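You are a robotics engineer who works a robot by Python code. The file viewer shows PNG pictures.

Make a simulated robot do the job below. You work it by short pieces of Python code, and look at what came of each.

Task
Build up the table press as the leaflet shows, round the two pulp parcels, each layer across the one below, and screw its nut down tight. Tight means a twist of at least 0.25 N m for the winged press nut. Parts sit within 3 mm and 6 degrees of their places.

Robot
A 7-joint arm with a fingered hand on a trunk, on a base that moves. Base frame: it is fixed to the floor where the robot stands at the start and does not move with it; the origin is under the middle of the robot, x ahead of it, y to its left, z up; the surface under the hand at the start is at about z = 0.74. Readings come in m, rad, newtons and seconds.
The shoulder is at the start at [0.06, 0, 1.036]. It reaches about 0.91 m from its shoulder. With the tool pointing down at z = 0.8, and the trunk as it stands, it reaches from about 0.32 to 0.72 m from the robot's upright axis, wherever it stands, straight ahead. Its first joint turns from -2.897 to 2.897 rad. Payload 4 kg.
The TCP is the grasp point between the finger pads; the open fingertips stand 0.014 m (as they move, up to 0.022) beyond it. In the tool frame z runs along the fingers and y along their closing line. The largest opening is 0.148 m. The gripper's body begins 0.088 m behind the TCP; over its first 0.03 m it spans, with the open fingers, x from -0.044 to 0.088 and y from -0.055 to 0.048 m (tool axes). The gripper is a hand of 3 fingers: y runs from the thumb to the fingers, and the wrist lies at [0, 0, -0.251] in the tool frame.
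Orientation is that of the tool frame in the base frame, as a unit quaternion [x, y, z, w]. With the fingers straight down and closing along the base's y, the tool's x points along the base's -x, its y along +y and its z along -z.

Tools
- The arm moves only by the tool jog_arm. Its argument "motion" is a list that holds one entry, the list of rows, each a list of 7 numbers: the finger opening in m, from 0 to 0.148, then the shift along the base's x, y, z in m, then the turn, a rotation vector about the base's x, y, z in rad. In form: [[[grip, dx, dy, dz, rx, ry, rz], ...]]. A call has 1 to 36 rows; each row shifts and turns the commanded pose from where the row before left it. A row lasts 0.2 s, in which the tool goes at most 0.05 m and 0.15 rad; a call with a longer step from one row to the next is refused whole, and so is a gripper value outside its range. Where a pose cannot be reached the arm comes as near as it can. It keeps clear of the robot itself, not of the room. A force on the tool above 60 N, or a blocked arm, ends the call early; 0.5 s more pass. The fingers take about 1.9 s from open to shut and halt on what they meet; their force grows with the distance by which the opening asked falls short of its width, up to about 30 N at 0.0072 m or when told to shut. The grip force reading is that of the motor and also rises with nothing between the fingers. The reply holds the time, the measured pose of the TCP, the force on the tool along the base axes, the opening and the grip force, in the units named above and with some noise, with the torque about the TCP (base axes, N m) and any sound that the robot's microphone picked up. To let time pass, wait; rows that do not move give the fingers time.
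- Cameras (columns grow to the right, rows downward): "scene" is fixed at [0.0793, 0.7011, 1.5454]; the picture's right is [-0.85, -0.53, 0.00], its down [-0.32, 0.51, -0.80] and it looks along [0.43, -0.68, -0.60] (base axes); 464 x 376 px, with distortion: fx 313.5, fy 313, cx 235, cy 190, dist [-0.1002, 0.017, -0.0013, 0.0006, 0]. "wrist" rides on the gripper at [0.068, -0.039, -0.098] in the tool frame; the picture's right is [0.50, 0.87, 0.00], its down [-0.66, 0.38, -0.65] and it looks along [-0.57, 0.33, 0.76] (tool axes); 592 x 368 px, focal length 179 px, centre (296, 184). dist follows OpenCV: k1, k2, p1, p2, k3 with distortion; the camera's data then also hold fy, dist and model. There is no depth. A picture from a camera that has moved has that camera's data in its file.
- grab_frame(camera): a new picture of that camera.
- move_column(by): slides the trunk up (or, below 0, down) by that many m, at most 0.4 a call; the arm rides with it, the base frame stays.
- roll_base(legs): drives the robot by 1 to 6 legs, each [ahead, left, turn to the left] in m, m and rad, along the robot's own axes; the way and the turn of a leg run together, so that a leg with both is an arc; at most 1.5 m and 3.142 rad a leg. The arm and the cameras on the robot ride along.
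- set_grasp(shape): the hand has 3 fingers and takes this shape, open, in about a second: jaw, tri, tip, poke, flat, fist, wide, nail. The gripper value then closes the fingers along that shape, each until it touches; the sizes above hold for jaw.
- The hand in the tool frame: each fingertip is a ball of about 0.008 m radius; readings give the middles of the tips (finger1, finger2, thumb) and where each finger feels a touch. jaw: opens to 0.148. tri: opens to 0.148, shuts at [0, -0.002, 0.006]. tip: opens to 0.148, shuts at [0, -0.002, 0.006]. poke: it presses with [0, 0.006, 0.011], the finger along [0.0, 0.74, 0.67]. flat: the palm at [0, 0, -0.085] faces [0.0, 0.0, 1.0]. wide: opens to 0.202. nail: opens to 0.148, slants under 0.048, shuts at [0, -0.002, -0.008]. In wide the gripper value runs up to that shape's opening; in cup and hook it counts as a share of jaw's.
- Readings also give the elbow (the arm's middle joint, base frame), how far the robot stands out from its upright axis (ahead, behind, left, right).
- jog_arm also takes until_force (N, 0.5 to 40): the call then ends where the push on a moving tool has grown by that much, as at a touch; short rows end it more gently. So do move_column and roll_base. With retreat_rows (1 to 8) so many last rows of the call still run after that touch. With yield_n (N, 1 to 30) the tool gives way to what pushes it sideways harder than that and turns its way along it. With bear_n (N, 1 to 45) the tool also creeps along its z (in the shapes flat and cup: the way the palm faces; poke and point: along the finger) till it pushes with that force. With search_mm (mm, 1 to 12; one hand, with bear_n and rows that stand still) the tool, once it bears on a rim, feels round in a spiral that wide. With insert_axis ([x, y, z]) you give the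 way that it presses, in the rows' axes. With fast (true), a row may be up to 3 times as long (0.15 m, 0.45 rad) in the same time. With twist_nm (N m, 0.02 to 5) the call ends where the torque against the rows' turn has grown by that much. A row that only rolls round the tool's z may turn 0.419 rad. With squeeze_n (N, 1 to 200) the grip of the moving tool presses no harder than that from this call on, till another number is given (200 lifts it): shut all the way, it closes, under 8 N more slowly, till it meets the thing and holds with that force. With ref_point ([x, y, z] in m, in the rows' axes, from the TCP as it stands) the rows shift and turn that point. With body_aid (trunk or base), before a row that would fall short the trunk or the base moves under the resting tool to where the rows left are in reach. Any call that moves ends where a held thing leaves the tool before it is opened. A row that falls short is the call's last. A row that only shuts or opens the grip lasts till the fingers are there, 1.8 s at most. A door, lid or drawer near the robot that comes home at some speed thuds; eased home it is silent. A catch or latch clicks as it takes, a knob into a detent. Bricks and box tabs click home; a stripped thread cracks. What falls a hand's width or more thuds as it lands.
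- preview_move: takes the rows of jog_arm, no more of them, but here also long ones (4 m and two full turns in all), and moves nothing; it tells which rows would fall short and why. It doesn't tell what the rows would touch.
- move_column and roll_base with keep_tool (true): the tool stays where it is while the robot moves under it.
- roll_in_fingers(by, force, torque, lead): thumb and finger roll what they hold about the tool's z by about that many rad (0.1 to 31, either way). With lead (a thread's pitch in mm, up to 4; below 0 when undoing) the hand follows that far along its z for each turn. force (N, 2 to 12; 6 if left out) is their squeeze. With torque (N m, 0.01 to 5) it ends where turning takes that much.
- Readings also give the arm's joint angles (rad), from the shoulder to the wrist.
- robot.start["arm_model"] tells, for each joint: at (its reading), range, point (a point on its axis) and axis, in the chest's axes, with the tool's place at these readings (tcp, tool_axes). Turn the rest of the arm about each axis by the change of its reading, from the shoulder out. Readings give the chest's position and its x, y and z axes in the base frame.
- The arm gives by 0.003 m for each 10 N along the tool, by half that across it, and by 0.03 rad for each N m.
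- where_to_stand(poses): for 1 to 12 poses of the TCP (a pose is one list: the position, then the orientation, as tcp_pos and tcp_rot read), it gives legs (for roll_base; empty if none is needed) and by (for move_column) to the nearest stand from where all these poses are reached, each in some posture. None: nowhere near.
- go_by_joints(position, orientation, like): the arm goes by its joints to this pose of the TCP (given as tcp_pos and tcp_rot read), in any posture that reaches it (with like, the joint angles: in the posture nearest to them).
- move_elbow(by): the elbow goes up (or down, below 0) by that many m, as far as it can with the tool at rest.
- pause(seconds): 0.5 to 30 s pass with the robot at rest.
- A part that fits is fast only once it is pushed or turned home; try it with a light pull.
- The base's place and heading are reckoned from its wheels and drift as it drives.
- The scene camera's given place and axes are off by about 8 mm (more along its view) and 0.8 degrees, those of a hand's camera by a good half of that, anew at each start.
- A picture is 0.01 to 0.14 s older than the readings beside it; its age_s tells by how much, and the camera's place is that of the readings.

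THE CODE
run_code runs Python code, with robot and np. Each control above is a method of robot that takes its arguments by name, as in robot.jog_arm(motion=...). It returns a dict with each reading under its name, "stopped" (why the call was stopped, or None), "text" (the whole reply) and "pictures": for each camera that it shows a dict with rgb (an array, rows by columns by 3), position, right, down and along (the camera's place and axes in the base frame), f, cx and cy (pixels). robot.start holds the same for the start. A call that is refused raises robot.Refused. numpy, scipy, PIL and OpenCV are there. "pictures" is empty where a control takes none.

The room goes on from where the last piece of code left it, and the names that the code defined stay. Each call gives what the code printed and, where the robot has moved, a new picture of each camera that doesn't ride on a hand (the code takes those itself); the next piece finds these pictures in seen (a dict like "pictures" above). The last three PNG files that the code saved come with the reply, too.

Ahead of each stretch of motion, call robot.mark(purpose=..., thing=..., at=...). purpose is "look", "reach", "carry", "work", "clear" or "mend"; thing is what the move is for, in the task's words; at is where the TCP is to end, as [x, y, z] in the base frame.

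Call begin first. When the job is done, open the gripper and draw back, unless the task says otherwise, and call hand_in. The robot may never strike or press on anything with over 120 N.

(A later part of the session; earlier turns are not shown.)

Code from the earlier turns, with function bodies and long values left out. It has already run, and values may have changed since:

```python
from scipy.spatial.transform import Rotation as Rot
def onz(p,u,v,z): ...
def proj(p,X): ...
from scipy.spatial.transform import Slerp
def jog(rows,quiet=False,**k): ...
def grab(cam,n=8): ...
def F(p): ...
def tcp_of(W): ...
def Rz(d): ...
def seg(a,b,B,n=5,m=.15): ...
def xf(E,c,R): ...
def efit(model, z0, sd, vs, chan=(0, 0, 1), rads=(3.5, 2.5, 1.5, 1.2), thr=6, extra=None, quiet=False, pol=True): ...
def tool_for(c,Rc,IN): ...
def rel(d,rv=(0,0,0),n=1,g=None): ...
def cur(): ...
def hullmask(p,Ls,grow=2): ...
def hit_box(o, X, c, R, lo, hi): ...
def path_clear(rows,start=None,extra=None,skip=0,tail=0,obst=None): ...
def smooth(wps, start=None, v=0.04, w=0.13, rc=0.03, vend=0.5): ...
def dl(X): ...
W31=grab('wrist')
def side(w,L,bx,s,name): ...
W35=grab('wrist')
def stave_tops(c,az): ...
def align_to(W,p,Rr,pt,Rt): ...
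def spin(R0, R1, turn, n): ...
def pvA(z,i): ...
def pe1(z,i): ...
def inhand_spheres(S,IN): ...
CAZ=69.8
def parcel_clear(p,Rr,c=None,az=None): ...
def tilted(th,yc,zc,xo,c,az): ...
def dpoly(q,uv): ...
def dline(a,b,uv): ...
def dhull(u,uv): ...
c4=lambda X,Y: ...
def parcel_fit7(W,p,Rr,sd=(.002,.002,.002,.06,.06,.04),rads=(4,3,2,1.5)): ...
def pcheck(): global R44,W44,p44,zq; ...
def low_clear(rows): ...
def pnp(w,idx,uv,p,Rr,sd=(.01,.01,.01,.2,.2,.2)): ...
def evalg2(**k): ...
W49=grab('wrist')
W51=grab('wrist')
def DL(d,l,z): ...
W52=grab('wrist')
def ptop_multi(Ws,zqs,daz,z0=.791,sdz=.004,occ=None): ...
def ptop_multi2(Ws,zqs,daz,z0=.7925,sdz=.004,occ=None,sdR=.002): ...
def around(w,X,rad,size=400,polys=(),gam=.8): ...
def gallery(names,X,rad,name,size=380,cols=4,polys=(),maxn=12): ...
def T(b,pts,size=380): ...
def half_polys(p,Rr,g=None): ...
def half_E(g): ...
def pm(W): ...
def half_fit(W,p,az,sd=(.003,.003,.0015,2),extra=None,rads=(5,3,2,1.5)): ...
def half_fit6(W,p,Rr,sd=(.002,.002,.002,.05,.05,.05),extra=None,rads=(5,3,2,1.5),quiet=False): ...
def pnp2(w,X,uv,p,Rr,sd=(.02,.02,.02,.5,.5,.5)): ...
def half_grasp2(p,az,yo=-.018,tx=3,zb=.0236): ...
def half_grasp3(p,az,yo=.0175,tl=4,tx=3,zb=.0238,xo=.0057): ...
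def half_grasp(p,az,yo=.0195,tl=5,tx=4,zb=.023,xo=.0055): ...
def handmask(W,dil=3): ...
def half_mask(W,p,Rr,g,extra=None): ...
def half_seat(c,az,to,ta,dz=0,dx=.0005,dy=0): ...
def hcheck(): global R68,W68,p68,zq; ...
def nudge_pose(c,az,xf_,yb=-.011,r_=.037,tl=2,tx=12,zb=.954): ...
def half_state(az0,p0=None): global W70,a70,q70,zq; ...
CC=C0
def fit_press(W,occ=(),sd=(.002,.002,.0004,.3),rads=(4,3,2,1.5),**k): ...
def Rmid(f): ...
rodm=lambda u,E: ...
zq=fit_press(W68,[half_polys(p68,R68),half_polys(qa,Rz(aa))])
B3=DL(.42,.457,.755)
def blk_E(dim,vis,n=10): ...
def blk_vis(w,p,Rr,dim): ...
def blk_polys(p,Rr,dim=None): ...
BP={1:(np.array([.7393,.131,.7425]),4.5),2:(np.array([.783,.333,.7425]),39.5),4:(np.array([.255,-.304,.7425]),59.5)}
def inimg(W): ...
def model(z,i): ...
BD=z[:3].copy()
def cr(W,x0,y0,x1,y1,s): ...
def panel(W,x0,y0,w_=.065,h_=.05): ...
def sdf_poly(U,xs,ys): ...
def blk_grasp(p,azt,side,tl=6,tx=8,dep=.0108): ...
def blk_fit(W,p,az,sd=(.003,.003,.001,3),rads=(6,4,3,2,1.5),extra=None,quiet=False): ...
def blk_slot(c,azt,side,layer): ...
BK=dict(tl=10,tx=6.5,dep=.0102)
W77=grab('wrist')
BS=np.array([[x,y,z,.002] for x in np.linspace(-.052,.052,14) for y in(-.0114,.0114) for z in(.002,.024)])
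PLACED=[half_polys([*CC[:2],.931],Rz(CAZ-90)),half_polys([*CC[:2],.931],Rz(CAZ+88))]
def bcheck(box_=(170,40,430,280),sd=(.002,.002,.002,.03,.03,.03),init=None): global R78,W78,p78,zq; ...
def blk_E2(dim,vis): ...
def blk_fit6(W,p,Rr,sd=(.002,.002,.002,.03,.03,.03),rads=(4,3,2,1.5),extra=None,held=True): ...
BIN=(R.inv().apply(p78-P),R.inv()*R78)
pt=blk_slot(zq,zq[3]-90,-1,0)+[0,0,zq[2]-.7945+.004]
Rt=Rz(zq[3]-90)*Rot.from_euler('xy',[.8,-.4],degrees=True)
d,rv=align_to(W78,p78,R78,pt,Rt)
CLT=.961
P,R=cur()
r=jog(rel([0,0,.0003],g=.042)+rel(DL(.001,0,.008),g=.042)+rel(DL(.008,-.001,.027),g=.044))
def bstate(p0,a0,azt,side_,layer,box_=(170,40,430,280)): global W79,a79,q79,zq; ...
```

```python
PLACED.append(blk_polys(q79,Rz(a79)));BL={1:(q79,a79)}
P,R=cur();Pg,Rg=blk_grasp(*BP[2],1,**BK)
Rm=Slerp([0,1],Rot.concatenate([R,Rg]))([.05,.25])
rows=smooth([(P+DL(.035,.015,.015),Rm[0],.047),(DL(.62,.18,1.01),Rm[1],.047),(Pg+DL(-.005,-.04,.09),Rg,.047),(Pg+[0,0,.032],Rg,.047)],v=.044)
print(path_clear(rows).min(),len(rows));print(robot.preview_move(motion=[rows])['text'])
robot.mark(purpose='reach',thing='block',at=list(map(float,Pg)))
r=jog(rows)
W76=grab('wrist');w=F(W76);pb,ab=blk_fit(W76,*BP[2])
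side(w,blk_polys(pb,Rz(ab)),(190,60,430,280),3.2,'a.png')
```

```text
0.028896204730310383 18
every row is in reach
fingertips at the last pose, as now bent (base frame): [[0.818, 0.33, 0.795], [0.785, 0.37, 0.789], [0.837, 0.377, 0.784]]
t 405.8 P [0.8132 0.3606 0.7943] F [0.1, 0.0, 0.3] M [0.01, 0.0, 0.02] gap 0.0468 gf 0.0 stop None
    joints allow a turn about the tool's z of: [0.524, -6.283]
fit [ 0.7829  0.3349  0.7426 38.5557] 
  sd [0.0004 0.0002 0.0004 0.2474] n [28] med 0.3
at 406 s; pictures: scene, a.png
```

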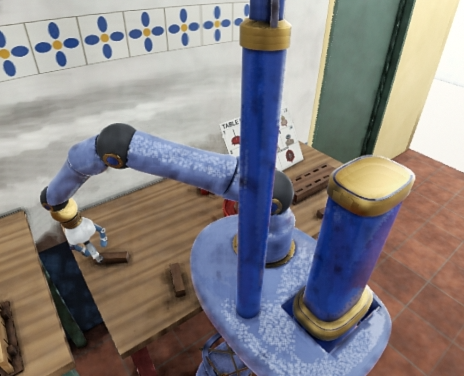

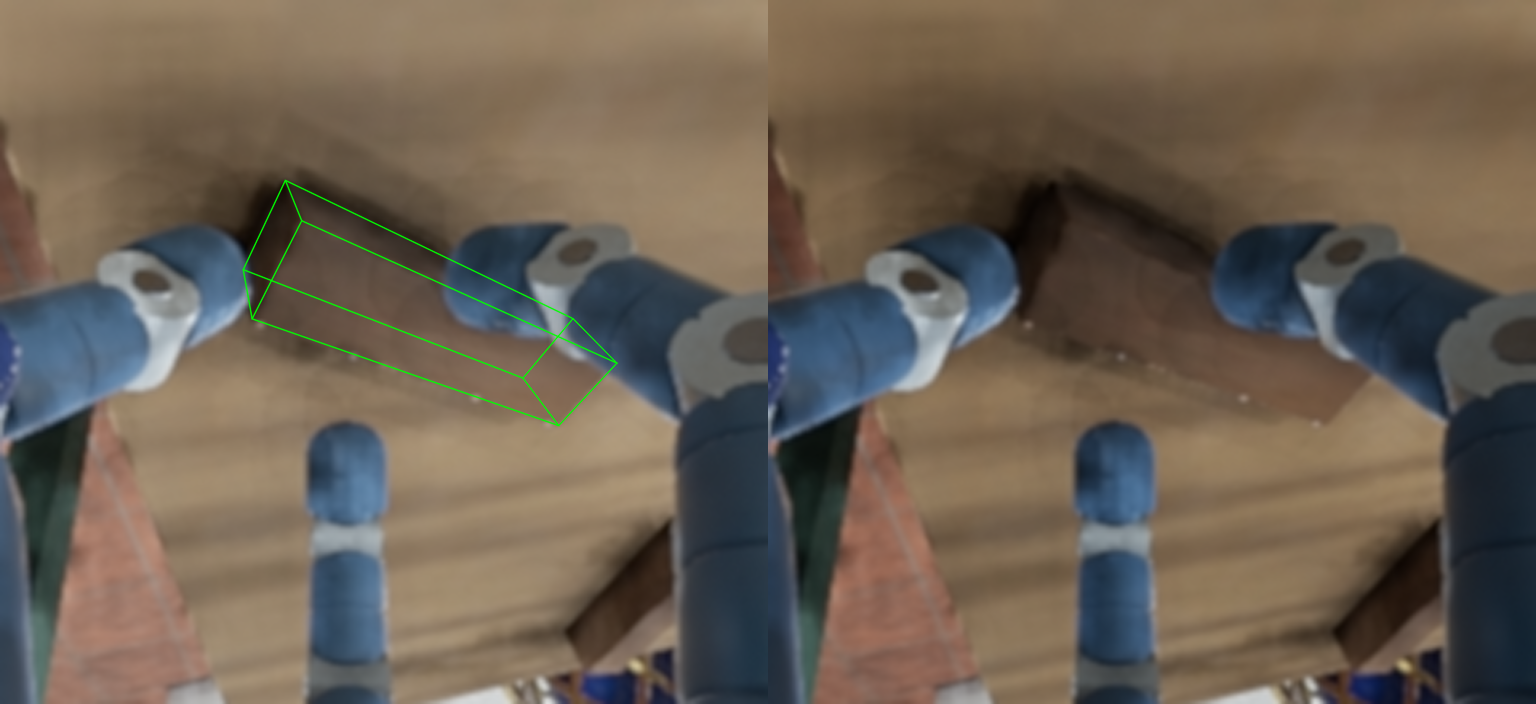

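```python
BK=dict(tl=10,tx=6.5,dep=.0088)
def blk_pick(pb,ab,side_,W):
    global W77,BIN,p77,R77
    Pg,Rg=blk_grasp(pb,ab,side_,**BK);Pg=Pg+Rz(ab).apply([.0015,0,0]);P,R=tcp_of(W);d=Pg-P;rv=(Rg*R.inv()).as_rotvec();print(d,rv)
    r=jog(rel(d*[1,1,.3],rv,1)+rel(d*[0,0,.45],n=1)+rel(d*[0,0,.25],n=1))
    if r['stopped']: return
    r=jog(rel([0,0,0],n=4,g=0),squeeze_n=15);print(r['fingertips'])
    W77=grab('wrist');w=F(W77);P,R=tcp_of(W77);p77,R77=blk_fit6(W77,pb+Rz(ab).apply([-.0035,0,.001]),Rz(ab),sd=(.002,.002,.001,.02,.015,.03));BIN=(R.inv().apply(p77-P),R.inv()*R77)
    side(w,blk_polys(p77,R77),(190,60,430,280),3.2,'a.png')
blk_pick(pb,ab,1,W76)
```

```text
[ 0.0001 -0.0014 -0.0306] [ 0.0008  0.0021 -0.0031]
t 406.7 P [0.8132 0.3586 0.7628] F [-0.6, 0.1, -0.6] M [0.0, -0.02, -0.01] gap 0.0468 gf 0.0 stop None
    joints allow a turn about the tool's z of: [0.524, -6.283]
t 408.4 P [0.8133 0.3587 0.763 ] F [-0.6, 0.4, 0.1] M [-0.01, 0.01, 0.0] gap 0.0292 gf 15.1 stop None
    mean force: [-0.22, 0.01, 0.04]
    touch: [[0.014, 0.0104, 0.0057], [-0.0138, 0.0105, 0.0068], [0.0, -0.0145, 0.0048]]
    joints allow a turn about the tool's z of: [0.524, -6.283]
[[0.0192, 0.0099, 0.0054], [-0.0185, 0.0103, 0.0049], [-0.0003, -0.0196, 0.0036]]
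fit [ 0.8047  0.3508  0.7626 -0.0272 -0.0437 -0.0024] 
  sd [0.0007 0.0001 0.0008 0.0091 0.0086 0.0033] n [37] med 0.15
block [0.7819 0.3317 0.7441] [-2.7789 -0.9899 38.4414] tips [[0.0316, -0.0194, 0.0175], [0.0311, 0.0183, 0.0156], [0.0608, 0.0, 0.0124]]
at 408 s; pictures: scene, a.png
```

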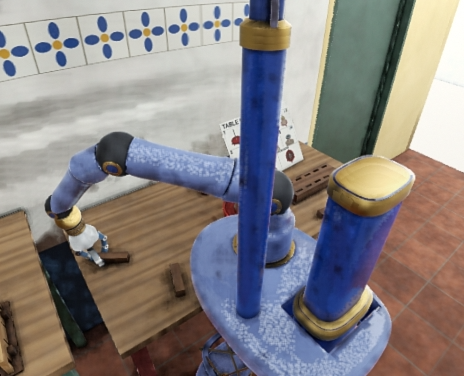

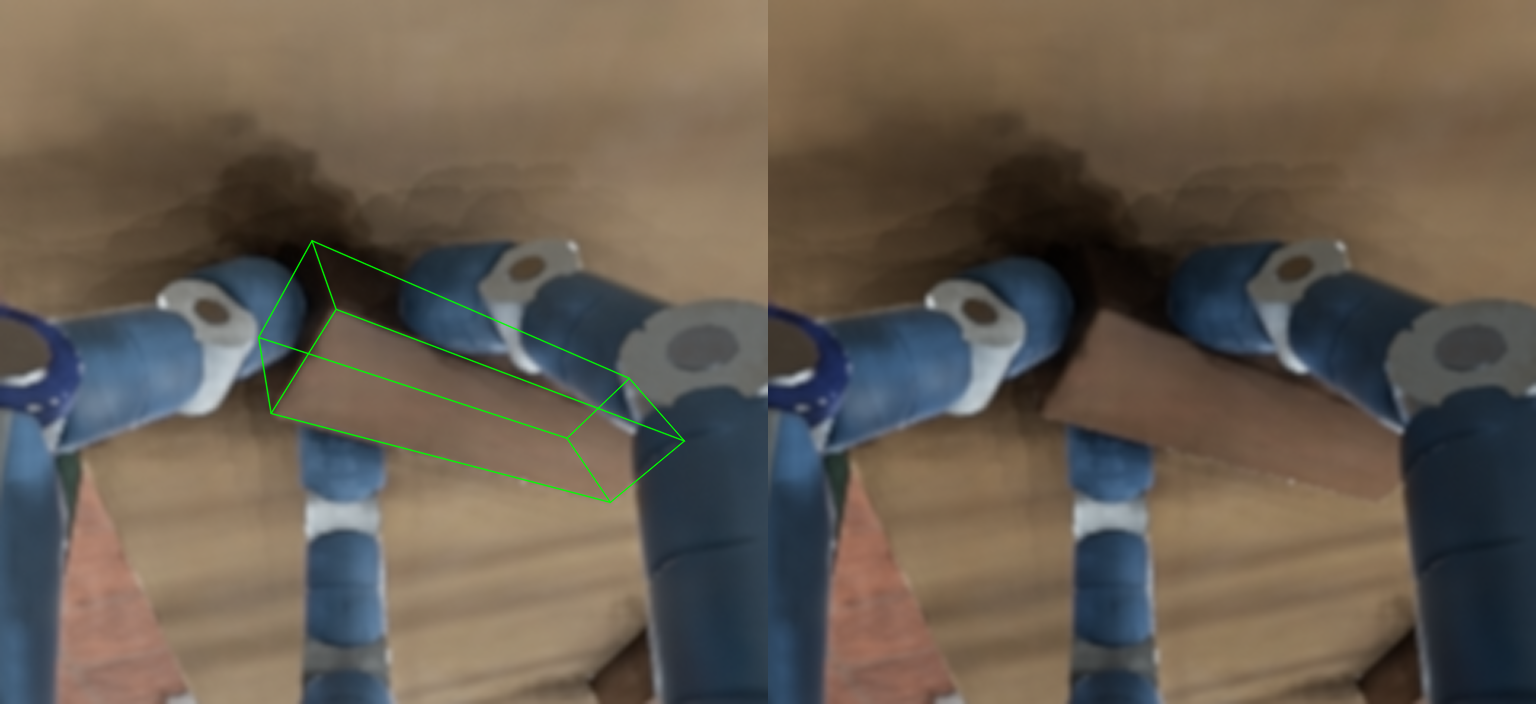

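```python
ex=inhand_spheres(BS,BIN);Pseat,Rw=tool_for(blk_slot(CC,CAZ-90,1,0),Rz(CAZ-90),BIN);P,R=cur()
Rm=Slerp([0,1],Rot.concatenate([R,Rw]))([.05,.8])
wps=[(P+DL(-.004,-.01,.05),Rm[0],None),(Pseat+DL(.03,.16,.03),Rm[1],None),(Pseat+DL(.004,.04,.028),Rw,None),(Pseat+DL(.001,.004,.016),Rw,None)]
rows=rel([0,0,.006])+smooth(wps,start=(P+[0,0,.006],R),v=.038);print(len(rows),path_clear([[.028]+r_[1:] for r_ in rows],extra=ex).min())
print(robot.preview_move(motion=[rows])['text'])
robot.mark(purpose='carry',thing='block',at=list(map(float,Pseat)))
r=jog(rows)
bcheck();print(Rz(90-zq[3]).apply(p78-blk_slot(zq,zq[3]-90,1,0)))
```

```text
20 0.008170066384869194
every row is in reach
fingertips at the last pose, as now bent (base frame): [[0.521, -0.117, 0.995], [0.534, -0.081, 0.993], [0.555, -0.109, 0.989]]
t 413.0 P [ 0.5361 -0.103   0.9973] F [-1.1, 0.0, 0.2] M [-0.04, -0.02, 0.01] gap 0.0294 gf 15.2 stop None
    touch: [[0.0139, 0.011, 0.005], [-0.0138, 0.0108, 0.0048], [0.0003, -0.0131, 0.0045]]
    joints allow a turn about the tool's z of: [1.396, -5.934]
fit [ 0.5256 -0.0993  0.9986 -0.0281  0.036   0.0245] 
  sd [0.0002 0.0005 0.0007 0.0101 0.0106 0.0097] n [36] med 0.13
block [ 0.4966 -0.0901  0.9814] [ -2.3749   1.4589 -19.0722] tips [[0.0314, -0.0188, 0.0159], [0.031, 0.0194, 0.0143], [0.0595, 0.0008, 0.0121]]
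vs. BIN [-0.0011 -0.0021  0.0021] [-2.232   1.3643  1.4078]
fit [ 0.4887 -0.1145  0.7951 70.1554] 
  sd [0.0001 0.0001 0.0002 0.1047] n [92] med 0.34
[-0.0009  0.0013  0.0204]
at 413 s; pictures: scene, a.png
```

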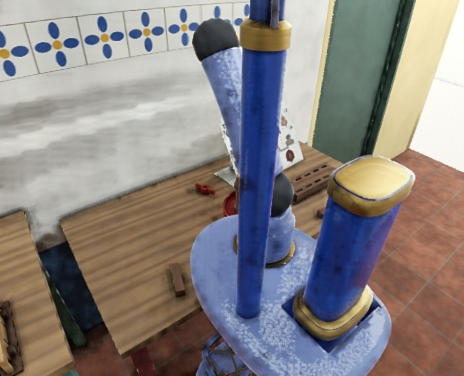

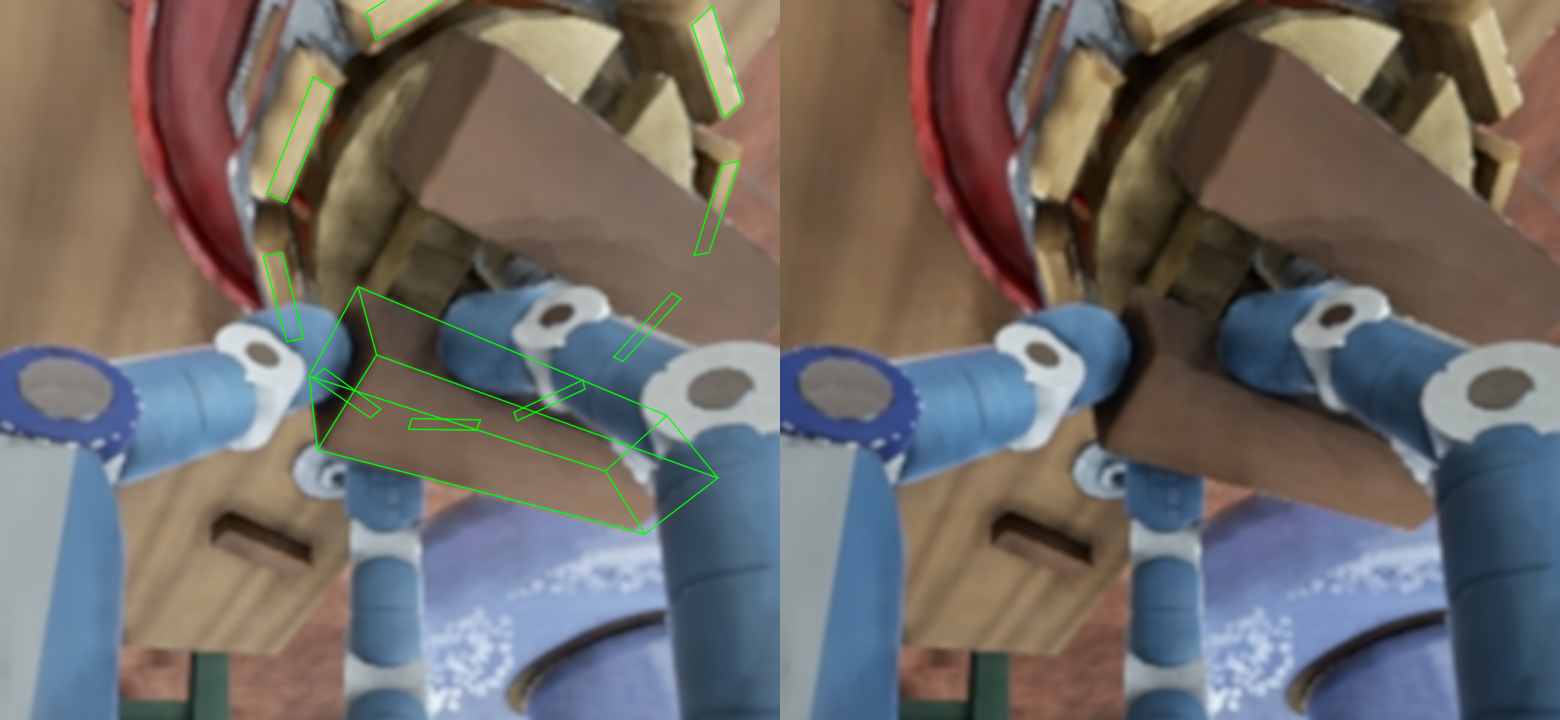

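```python
w=F(W78);hs=hullmask(w,[blk_polys(p78,R78)],2)
q,Rq=blk_fit6(W78,BL[1][0],Rz(BL[1][1]),sd=(.002,.002,.0015,.004,.004,.03),extra=lambda u,E:~hs[0].contains_points(u),held=False)
print('b1',Rz(90-zq[3]).apply(q-blk_slot(zq,zq[3]-90,-1,0)-[0,0,zq[2]-.7945]))
P,R=tcp_of(W78)
p78,R78=blk_fit6(W78,P+R.apply(BIN[0]),R*BIN[1],sd=(.001,.001,.001,.015,.01,.012),rads=(3,2,1.5))
BIN=(R.inv().apply(p78-P),R.inv()*R78)
pt=blk_slot(zq,zq[3]-90,1,0)+[0,0,zq[2]-.7945+.005]+DL(0,.0002,0);Rt=Rz(zq[3]-90)
d,rv=align_to(W78,p78,R78,pt,Rt);print(d,rv)
r=jog(rel(d*[1,1,.5],rv,1)+rel(d*[0,0,.5]))
if not r['stopped']: r=jog(rel([0,0,-.008],n=4),until_force=3)
bcheck(sd=(.001,.001,.001,.015,.015,.015));print(Rz(90-zq[3]).apply(p78-blk_slot(zq,zq[3]-90,1,0)))
```

```text
fit [ 0.5072 -0.1493  0.9788 -0.0008 -0.0026 -0.0353] 
  sd [0.0002 0.0001 0.0005 0.0042 0.0046 0.0023] n [35] med 0.34
block [ 0.4797 -0.1375  0.9607] [  0.0114  -0.1539 -23.1712] tips [[0.03, 0.0344, 0.0365], [0.0268, 0.0725, 0.0333], [0.0565, 0.0559, 0.031]]
b1 [-0.0007 -0.0004 -0.0008]
fit [ 0.5256 -0.0991  0.9983 -0.0255  0.0289  0.018 ] 
  sd [0.0002 0.0004 0.0006 0.0121 0.0115 0.0096] n [37] med 0.14
block [ 0.4968 -0.0896  0.9809] [ -2.1008   1.1217 -19.4396] tips [[0.0316, -0.0191, 0.0164], [0.0309, 0.0192, 0.0145], [0.0595, 0.0008, 0.0122]]
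[-0.0004 -0.0027 -0.0135] [ 0.028  -0.0308 -0.0074]
t 413.7 P [ 0.5382 -0.1063  0.983 ] F [-0.6, 0.0, -0.2] M [-0.01, -0.04, -0.06] gap 0.0289 gf 14.8 stop None
    touch: [[0.0135, 0.0117, 0.0053], [-0.0143, 0.0105, 0.0048], [-0.001, -0.0131, 0.0059]]
    joints allow a turn about the tool's z of: [1.396, -5.934]
t 415.0 P [ 0.538  -0.1047  0.9812] F [0.2, 0.7, 0.5] M [-0.05, 0.03, -0.03] gap 0.0292 gf 14.9 stop stopped in row 4: the force on the tool changed by as much as was asked; the commanded pose now lies on the row's line, as far along as the tool got
    touch: [[0.0154, 0.0118, 0.0046], [-0.0142, 0.0107, 0.0043], [-0.0002, -0.0127, 0.006]]
    joints allow a turn about the tool's z of: [1.396, -5.934]
    stopped in row 4: the force on the tool changed by as much as was asked; the commanded pose now lies on the row's line, as far along as the tool got
fit [ 0.5259 -0.1007  0.9798  0.0018  0.0072  0.0066] 
  sd [0.0002 0.0004 0.0004 0.0084 0.0104 0.0085] n [36] med 0.17
block [ 0.4975 -0.0906  0.9621] [ -0.0044   0.5634 -19.5324] tips [[0.0316, -0.0192, 0.0163], [0.0312, 0.0191, 0.0145], [0.0599, 0.0003, 0.0114]]
vs. BIN [-0.0003 -0.0001  0.0002] [-0.0419  0.4232  0.3765]
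fit [ 0.489  -0.1134  0.7943 69.9543] 
  sd [0.0001 0.0001 0.0002 0.0976] n [87] med 0.35
[ 0.0001 -0.      0.0011]
at 415 s; pictures: scene, a.png
```

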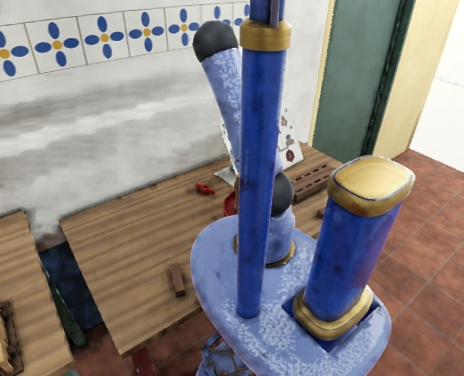

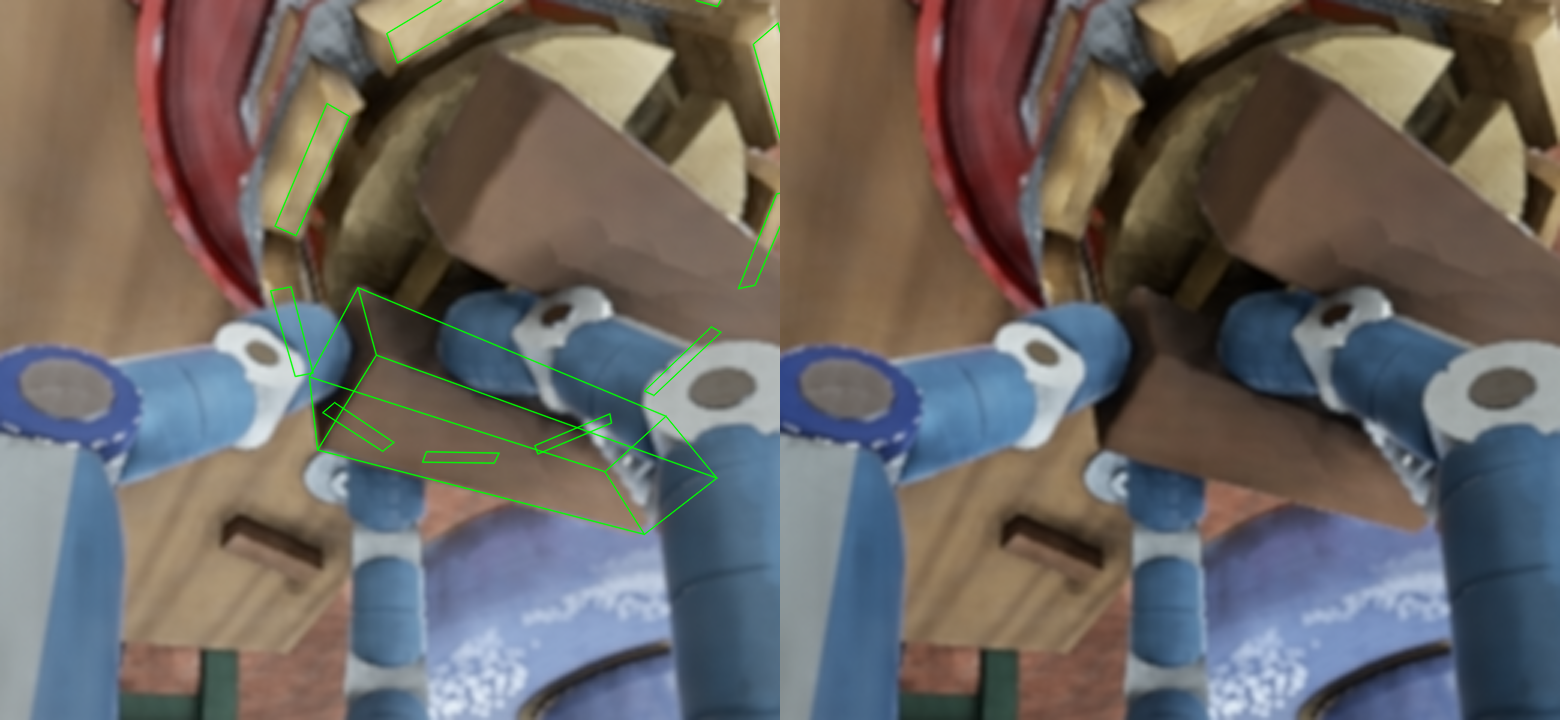

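```python
P,R=cur()
robot.mark(purpose='clear',thing='block',at=list(map(float,P+[0,0,.04])))
r=jog(rel([0,0,0],n=1,g=0),squeeze_n=4)
r=jog(rel([0,0,.0003],g=.036)+rel(DL(.0005,.0005,.006),g=.036)+rel(DL(.002,.001,.014),g=.037)+rel(DL(.006,0,.03),g=.044))
bstate(p78*[1,1,0]+[0,0,CLT],-19.8,CAZ-90,1,0,box_=(170,10,450,250));BL[2]=(q79,a79)
w=F(W79);hs=hullmask(w,[blk_polys(q79,Rz(a79))],2)
rodm=lambda u,E:~hit_box(w['position'],E[:,:3],CC,Rz(0),[-.009,-.009,0],[.009,.009,.258])
q,Rq=blk_fit6(W79,BL[1][0]*[1,1,0]+[0,0,CLT],Rz(-22),sd=(.002,.002,.0015,.004,.004,.03),extra=lambda u,E:~hs[0].contains_points(u)&rodm(u,E),held=False)
print('b1',Rz(90-zq[3]).apply(q-blk_slot(zq,zq[3]-90,-1,0)-[0,0,zq[2]-.7945]))
side(w,blk_polys(q79,Rz(a79))+blk_polys(q,Rq)+stave_tops(zq[:3],zq[3]),(190,10,450,250),3,'a.png')
```

```text
t 415.7 P [ 0.5379 -0.1047  0.9813] F [-0.1, -0.1, 1.1] M [-0.03, 0.03, 0.01] gap 0.0306 gf 4.8 stop None
    mean force: [0.36, 0.49, 0.84]
    touch: [[0.0161, 0.0116, 0.0053], [-0.0136, 0.0111, 0.0065], [-0.0002, -0.0132, 0.0063]]
    joints allow a turn about the tool's z of: [1.396, -5.934]
t 417.6 P [ 0.5463 -0.1083  1.0313] F [-0.7, 0.0, -0.6] M [0.01, 0.0, -0.03] gap 0.0439 gf 0.1 stop None
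    joints allow a turn about the tool's z of: [1.396, -5.76]
fit [ 0.5279 -0.1054  0.9884  0.0009  0.0005 -0.0331] 
  sd [0.0003 0.0005 0.0011 0.0039 0.0038 0.0063] n [52] med 0.33
block [ 0.5    -0.0943  0.9704] [  0.0398   0.0458 -21.6978] tips [[0.0339, -0.0204, 0.0597], [0.033, 0.0296, 0.0573], [0.0775, 0.0043, 0.0505]]
fit [ 0.4886 -0.1155  0.7956 70.2825] 
  sd [0.0002 0.0001 0.0003 0.1164] n [97] med 0.34
offset (along, across, z) [ 0.0036 -0.0006  0.0083] turn -1.9802474771904883
fit [ 0.5078 -0.1506  0.9826 -0.0007 -0.0254 -0.0043] 
  sd [0.0002 0.0001 0.0005 0.004  0.0048 0.0023] n [66] med 0.38
block [ 0.4804 -0.1392  0.9639] [  0.514   -1.3639 -22.2516] tips [[0.0368, 0.0294, 0.0651], [0.0354, 0.0794, 0.0623], [0.0799, 0.0544, 0.0545]]
b1 [ 0.0003 -0.0008  0.0018]
at 418 s; pictures: scene, a.png
```

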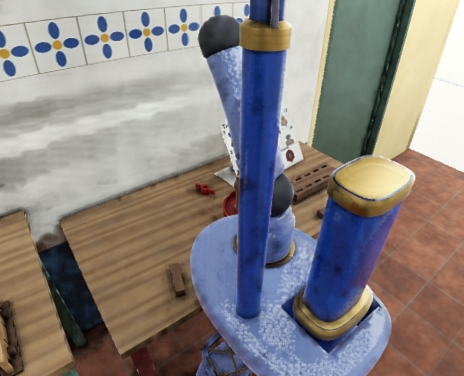

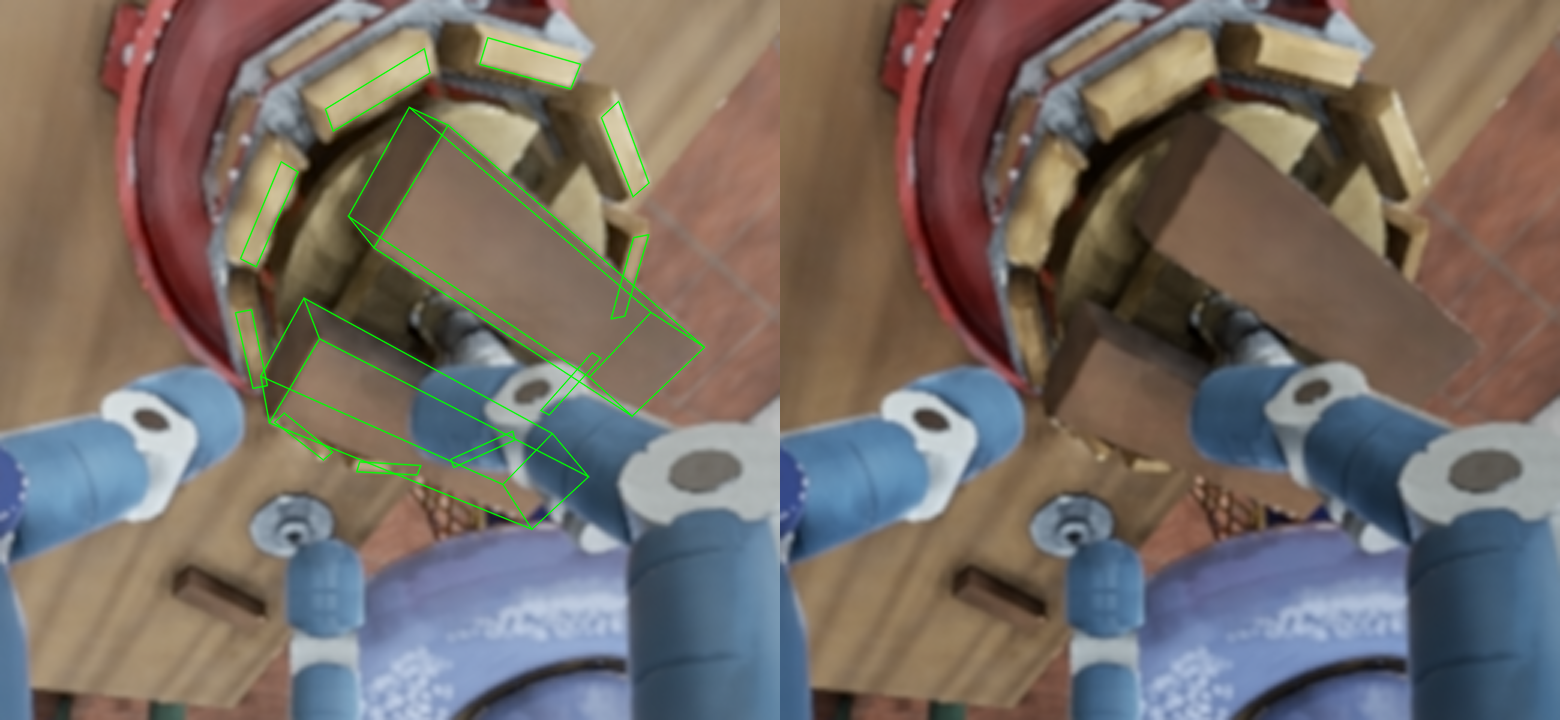

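```python
def blk_flat(W,p,a,zq,extra=None,rads=(4,3,2,1.5),z0=None):
    w=F(W);E0=blk_E2(BD,blk_vis(w,p,Rz(a),BD));m0=inimg(W);zz=p[2]+zq[2]-.7945
    m=lambda u,E:m0(u,E)&~hit_box(w['position'],E[:,:3],CC,Rz(0),[-.009,-.009,0],[.009,.009,.258])&(True if extra is None else extra(u,E))
    z=efit(lambda z,i:xf(E0,[z[0],z[1],zz],Rz(z[2])),[p[0],p[1],a],[.002,.002,2],[(w,m)],chan=None,rads=rads,thr=3);return np.array([z[0],z[1],zz]),z[2]
for z0 in(.9605,.9625):
    q2,a2=blk_flat(W79,blk_slot(zq,zq[3]-90,1,0)*[1,1,0]+[0,0,z0],-20,zq)
    hs=hullmask(w,[blk_polys(q2,Rz(a2))],2)
    q1,a1=blk_flat(W79,blk_slot(zq,zq[3]-90,-1,0)*[1,1,0]+[0,0,z0],-22,zq,lambda u,E:~hs[0].contains_points(u))
    print(z0,'b2',Rz(90-zq[3]).apply(q2-blk_slot(zq,zq[3]-90,1,0))[:2],a2+90-zq[3],'b1',Rz(90-zq[3]).apply(q1-blk_slot(zq,zq[3]-90,-1,0))[:2],a1+90-zq[3])
side(w,blk_polys(q2,Rz(a2))+blk_polys(q1,Rz(a1)),(260,30,440,200),4.3,'a.png')
```

```text
fit [  0.4978  -0.0908 -21.5981] 
  sd [0.0001 0.0001 0.227 ] n [52] med 0.24
fit [  0.4788  -0.1386 -22.1752] 
  sd [0.0001 0.0001 0.1366] n [64] med 0.54
0.9605 b2 [0.0003 0.002 ] -1.880591179488718 b1 [-0.0014 -0.0008] -2.457662993503874
fit [  0.4981  -0.0918 -21.1729] 
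  sd [0.0001 0.0002 0.3039] n [53] med 0.22
fit [  0.4794  -0.1389 -22.3565] 
  sd [0.0001 0.0001 0.1116] n [63] med 0.32
0.9625 b2 [0.001  0.0012] -1.45541731189644 b1 [-0.0008 -0.0008] -2.638985553673052
at 418 s; pictures: a.png
```

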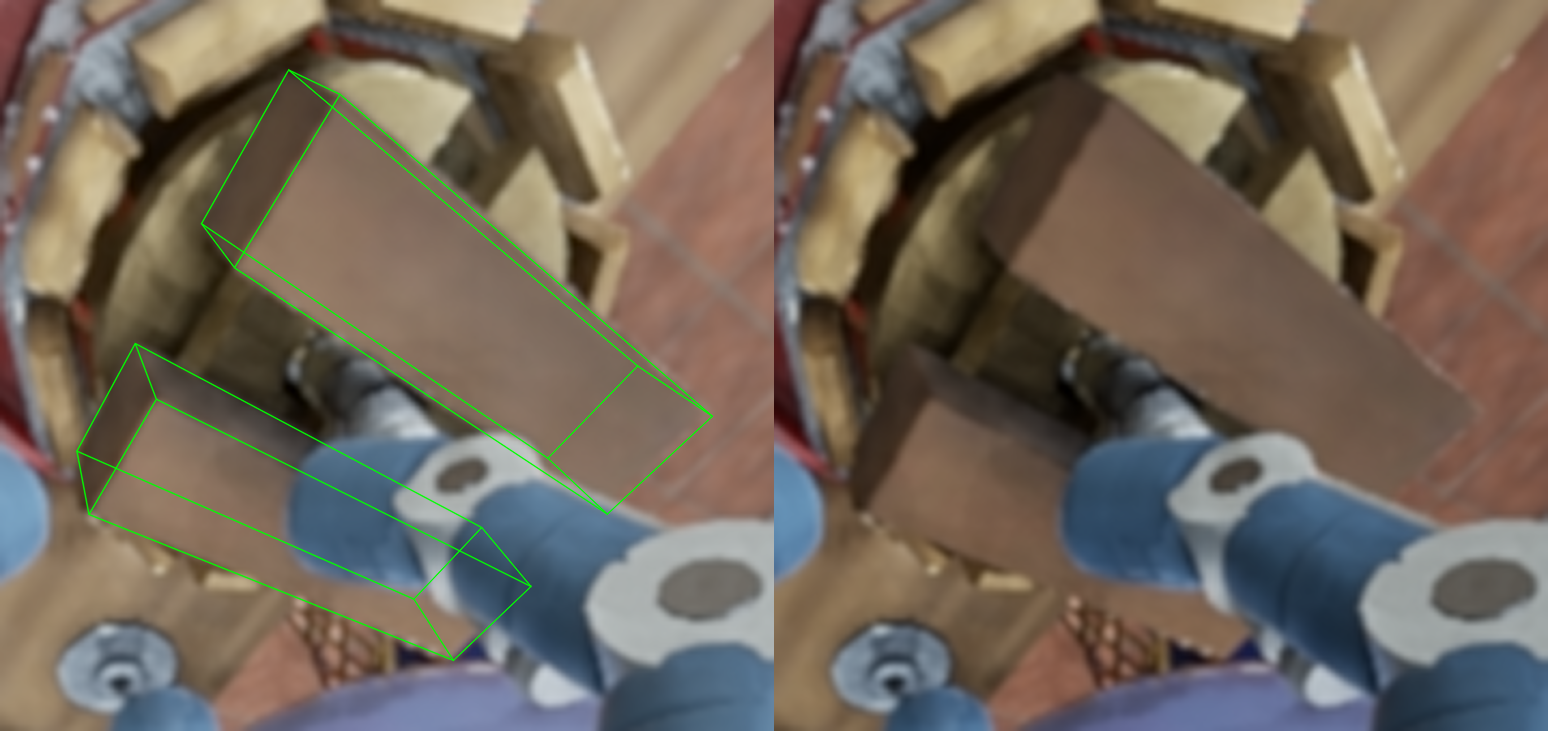

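```python
CLT=.962;PLACED=PLACED[:2]+[blk_polys(q1,Rz(a1)),blk_polys(q2,Rz(a2))];BL={1:(q1,a1),2:(q2,a2)}
w=F(W52)
for z0 in(.7425,.79):print([dl(onz(w,u/2,v/2,z0))[:2].round(3).tolist() for u,v in[(724,293),(708,278),(785,205),(780,255),(860,395)]])
BP[4]=blk_fit(W52,*BP[4],sd=(.004,.004,.0003,3),rads=(3,2,1.5))
w=F(W79);X=np.array([onz(w,260+u/4.3-.4,30+v/4.3-.4,.7683) for u,v in[(0,0)]])
def b3px(W):
    return proj(F(W),np.array([B3]))
Ws=[W76,W78,W79,W51,W49,W35,W31]
gallery(['W76','W78','W79','W51','W49','W35','W31','W71'],B3,.075,'a.png')
P,R=cur();Pg,Rg=blk_grasp(*BP[4],-1,**BK);print(dl(Pg))
Rm=Slerp([0,1],Rot.concatenate([R,Rg]))([.1,.4])
rows=smooth([(P+DL(.01,-.01,.045),Rm[0],.047),(DL(.49,-.05,1.075),Rm[1],.047),(Pg+DL(.02,0,.17),Rg,.047),(Pg+[0,0,.032],Rg,.047)],v=.044)
print(path_clear(rows).min(),len(rows));print(robot.preview_move(motion=[rows])['text'])
```

```text
[[0.457, -0.163], [0.461, -0.131], [0.572, -0.132], [0.532, -0.175], [0.446, -0.462]]
[[0.476, -0.136], [0.479, -0.107], [0.578, -0.109], [0.542, -0.147], [0.466, -0.401]]
fit [ 0.2536 -0.3055  0.7426 61.5709] 
  sd [0.0006 0.0005 0.0003 0.5661] n [45] med 0.26
[ 0.349  -0.1625  0.7645]
0.014983189445097881 17
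every row is in reach
fingertips at the last pose, as now bent (base frame): [[0.286, -0.296, 0.791], [0.241, -0.272, 0.796], [0.284, -0.245, 0.785]]
at 418 s; pictures: scene, a.png
```

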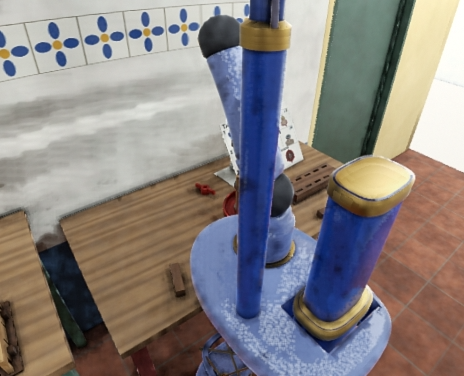

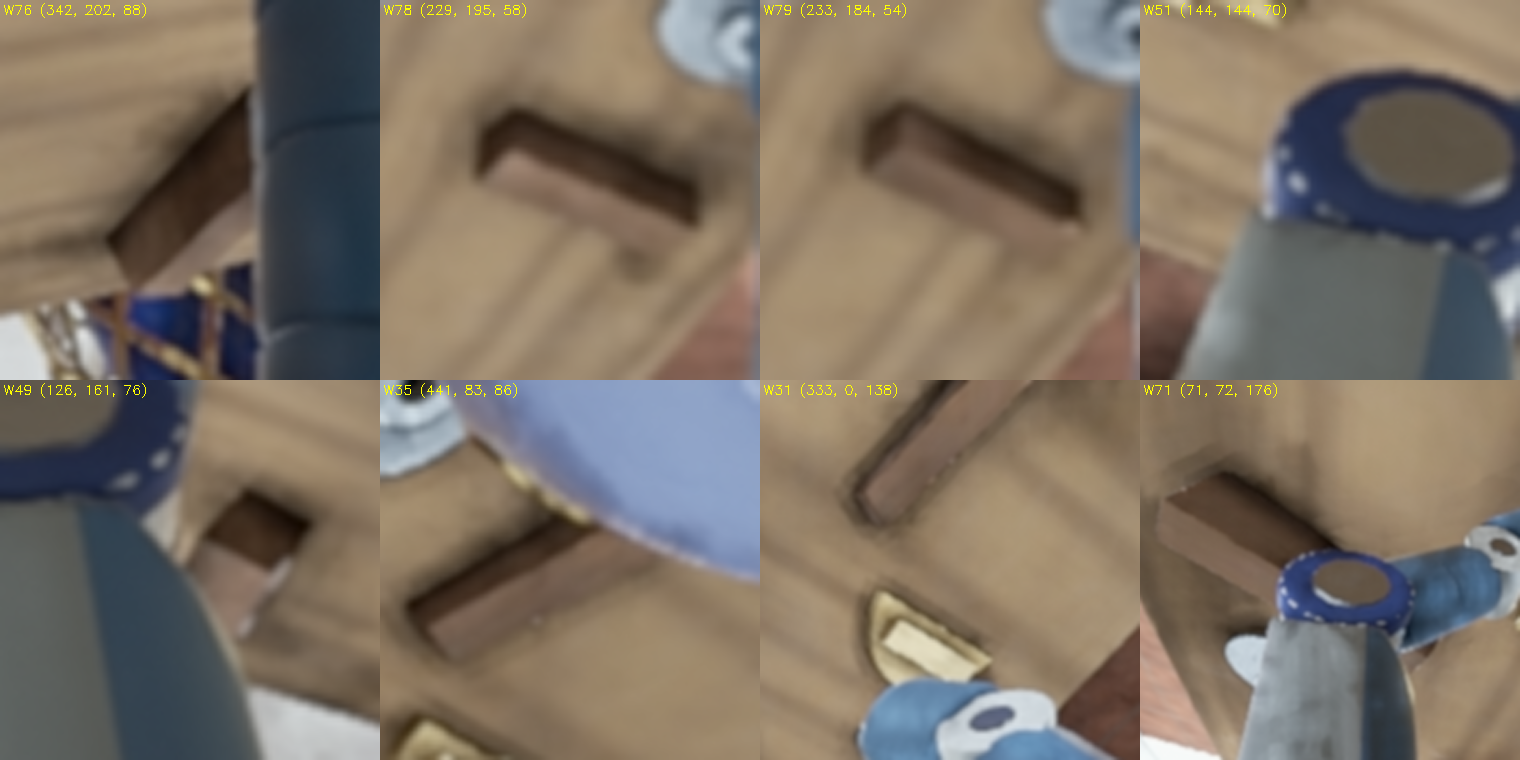

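```python
robot.mark(purpose='reach',thing='block',at=list(map(float,Pg)))
r=jog(rows)
W76=grab('wrist');w=F(W76);pb,ab=blk_fit(W76,*BP[4])
side(w,blk_polys(pb,Rz(ab)),(190,60,430,280),3.2,'a.png')
```

```text
t 421.5 P [ 0.2702 -0.2676  0.7948] F [0.1, -0.1, 0.4] M [0.0, 0.02, 0.03] gap 0.0457 gf 0.1 stop None
    joints allow a turn about the tool's z of: [3.491, -4.538]
fit [ 0.2546 -0.3073  0.7422 61.4602] 
  sd [0.0004 0.0001 0.0005 0.1902] n [29] med 0.12
at 421 s; pictures: scene, a.png
```

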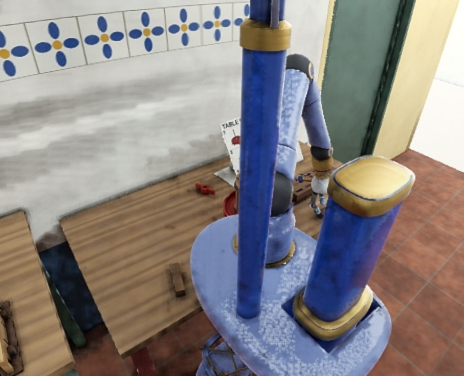

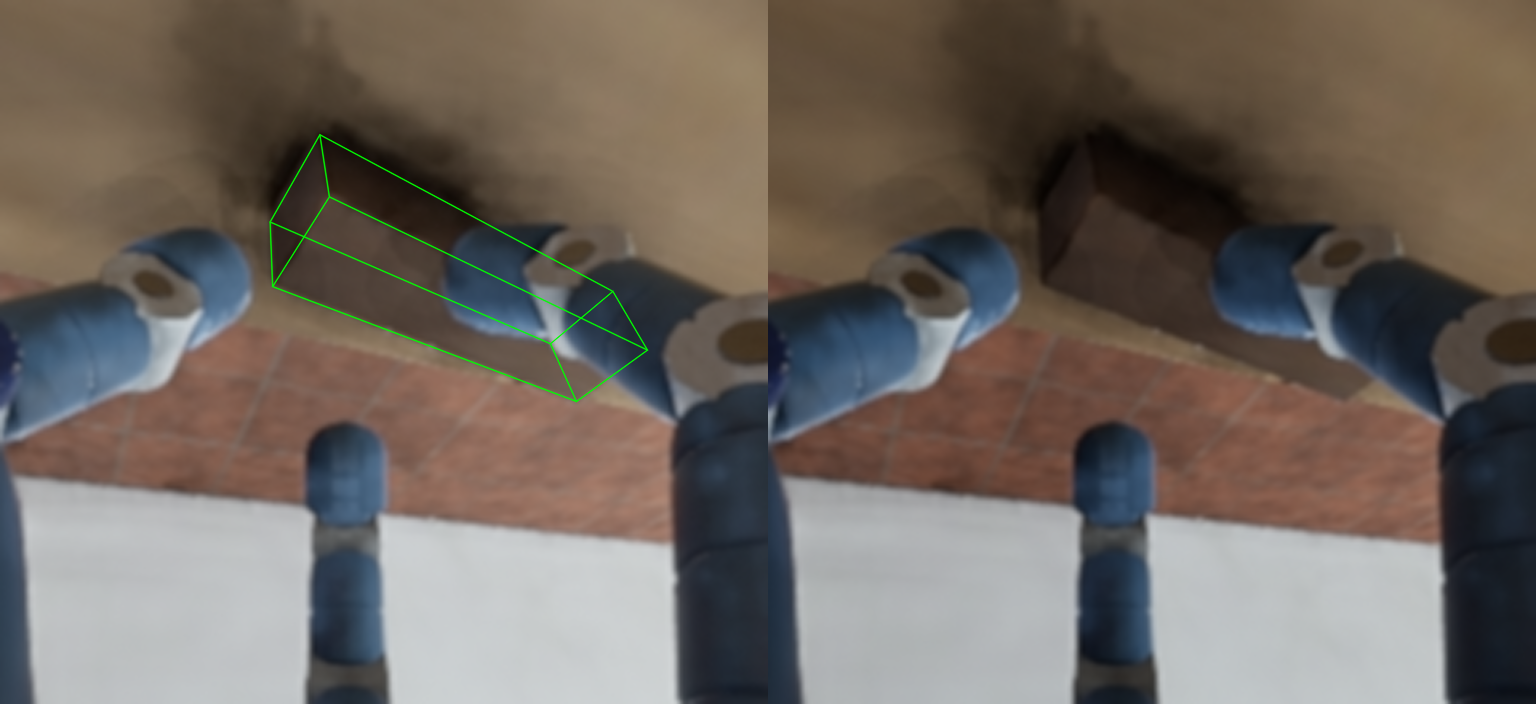

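```python
blk_pick(pb,ab,-1,W76)
ex=inhand_spheres(BS,BIN);Pseat,Rw=tool_for(blk_slot(CC,CAZ,-1,1),Rz(CAZ),BIN);P,R=cur()
Rm=Slerp([0,1],Rot.concatenate([R,Rw]))([.05,.6])
wps=[(P+DL(.003,0,.07),Rm[0],None),(DL(.43,-.11,1.0),Rm[1],None),(DL(.56,-.03,1.05),Rw,None),(Pseat+DL(.05,-.02,.035),Rw,None),(Pseat+DL(.02,.001,.028),Rw,None),(Pseat+DL(.004,.001,.016),Rw,None)]
rows=rel([0,0,.006])+smooth(wps,start=(P+[0,0,.006],R),v=.036);print(len(rows),path_clear([[.028]+r_[1:] for r_ in rows],extra=ex).round(3))
def stack_dist(X): return np.hypot(np.maximum(np.linalg.norm(X[:,:2]-CC[:2],axis=1)-.085,0),np.maximum(X[:,2]-CLT-BD[2],0))
print(path_clear([[.028]+r_[1:] for r_ in rows],extra=ex,obst=stack_dist).round(3))
print(robot.preview_move(motion=[rows])['text'])
```

```text
[ 0.0028 -0.0044 -0.0312] [ 0.0011 -0.0069 -0.0027]
t 422.5 P [ 0.2732 -0.2741  0.7646] F [0.4, 0.2, -0.4] M [0.0, -0.02, 0.01] gap 0.0457 gf 0.1 stop None
    joints allow a turn about the tool's z of: [3.491, -4.538]
t 424.1 P [ 0.2733 -0.274   0.7648] F [-0.6, 1.0, 0.1] M [0.0, -0.02, 0.02] gap 0.0295 gf 10.3 stop None
    mean force: [-0.01, -0.04, 0.11]
    touch: [[0.0135, 0.0085, 0.0058], [-0.0145, 0.01, 0.0047], [0.0007, -0.0147, 0.0062]]
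    joints allow a turn about the tool's z of: [3.491, -4.538]
[[0.0189, 0.0085, 0.0049], [-0.0205, 0.0105, 0.0051], [0.0003, -0.0193, 0.0045]]
fit [ 0.2671 -0.283   0.7622  0.0211  0.0156 -0.0101] 
  sd [0.0004 0.0001 0.0004 0.0049 0.0066 0.0037] n [46] med 0.13
block [ 0.2522 -0.3089  0.7439] [ 1.369  -0.6293 60.8748] tips [[0.0322, -0.0194, 0.0149], [0.0301, 0.0198, 0.0186], [0.0595, -0.0003, 0.0119]]
20 [0.159 0.159 0.159 0.159 0.159 0.158 0.154 0.151 0.144 0.137 0.131 0.125 0.119 0.113 0.107 0.101 0.097 0.095 0.091 0.088 0.076 0.065 0.055 0.049
 0.045 0.045 0.049 0.056 0.055 0.055 0.052 0.049 0.04  0.034 0.029 0.029 0.02  0.016 0.013 0.008]
[0.081 0.081 0.081 0.081 0.081 0.08  0.076 0.073 0.066 0.059 0.053 0.047 0.043 0.043 0.047 0.048 0.045 0.048 0.046 0.044 0.039 0.033 0.028 0.026
 0.027 0.031 0.035 0.04  0.04  0.041 0.04  0.039 0.038 0.037 0.035 0.033 0.03  0.026 0.021 0.016]
every row is in reach
fingertips at the last pose, as now bent (base frame): [[0.546, -0.101, 1.019], [0.509, -0.089, 1.023], [0.537, -0.068, 1.015]]
at 424 s; pictures: scene, a.png
```

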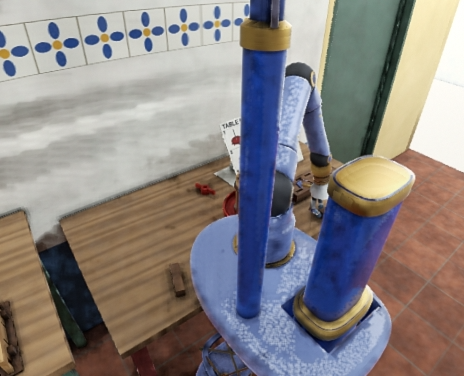

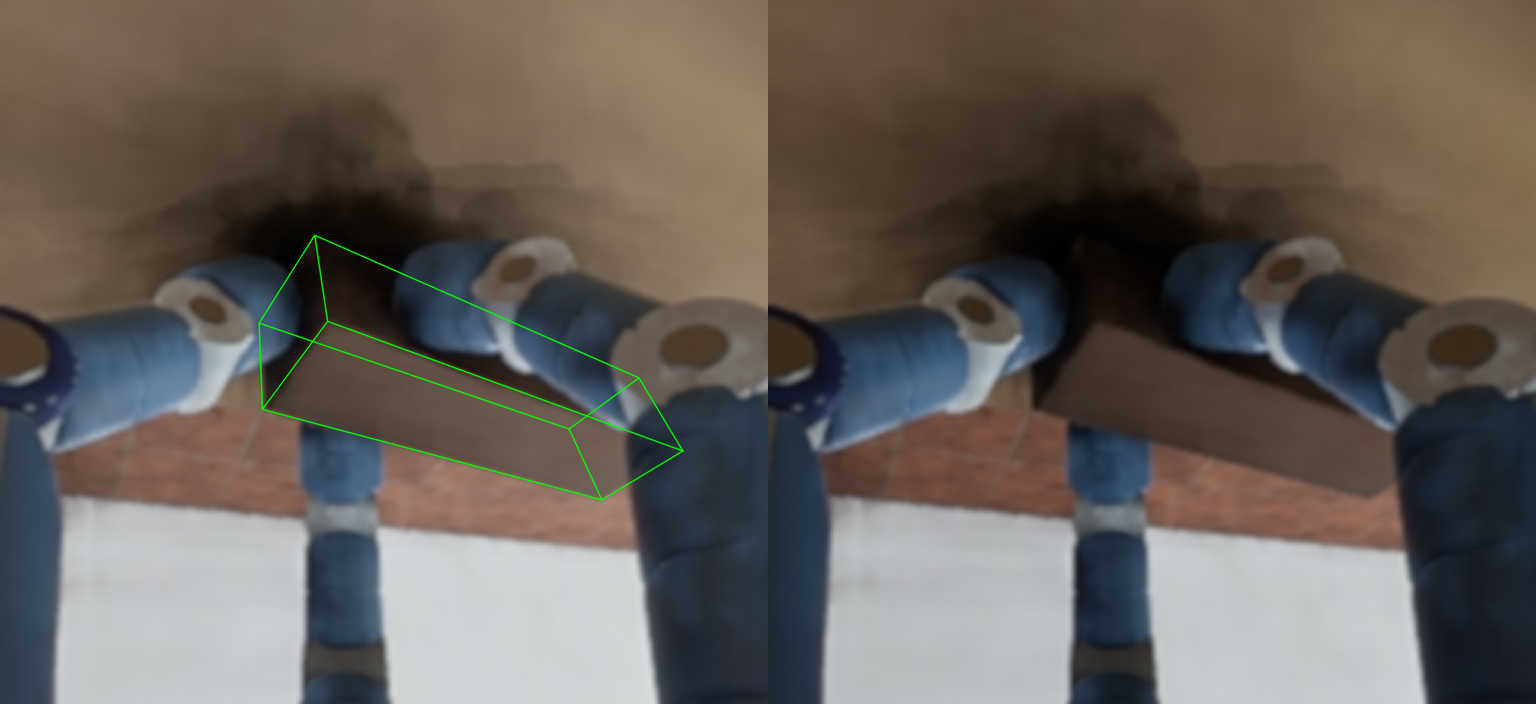

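```python
robot.mark(purpose='carry',thing='block',at=list(map(float,Pseat)))
r=jog(rows)
bcheck(sd=(.001,.001,.001,.025,.02,.02));print(Rz(-zq[3]).apply(p78-blk_slot(zq,zq[3],-1,1)))
w=F(W78);side(w,blk_polys(p78,R78)+stave_tops(zq[:3],zq[3])+sum([blk_polys(BL[k][0]+(zq[:3]-[.4886,-.1155,.7956]),Rz(BL[k][1]))[1:2] for k in(1,2)],[]),(170,40,430,280),3,'a.png')
```

```text
t 428.6 P [ 0.5318 -0.0851  1.0225] F [-0.1, 0.5, -1.1] M [0.04, 0.01, -0.01] gap 0.029 gf 10.6 stop None
    touch: [[0.0137, 0.0103, 0.0064], [-0.0148, 0.011, 0.0041], [0.0001, -0.0138, 0.0063]]
    joints allow a turn about the tool's z of: [1.745, -4.363]
fit [ 0.5284 -0.0972  1.022   0.0363  0.0157 -0.0106] 
  sd [0.0003 0.0001 0.0003 0.0053 0.007  0.0045] n [42] med 0.11
block [ 0.5176 -0.1248  1.0033] [ 1.2932 -1.3689 69.2786] tips [[0.0315, -0.0189, 0.0142], [0.0313, 0.0187, 0.0174], [0.0608, 0.0, 0.0105]]
vs. BIN [-0.0013  0.0003 -0.0004] [ 1.5646 -1.6425 -0.6104]
fit [ 0.4888 -0.1146  0.7942 69.9243] 
  sd [0.0001 0.0001 0.0003 0.1338] n [100] med 0.34
[ 0.0003 -0.0062  0.0154]
at 429 s; pictures: scene, a.png
```

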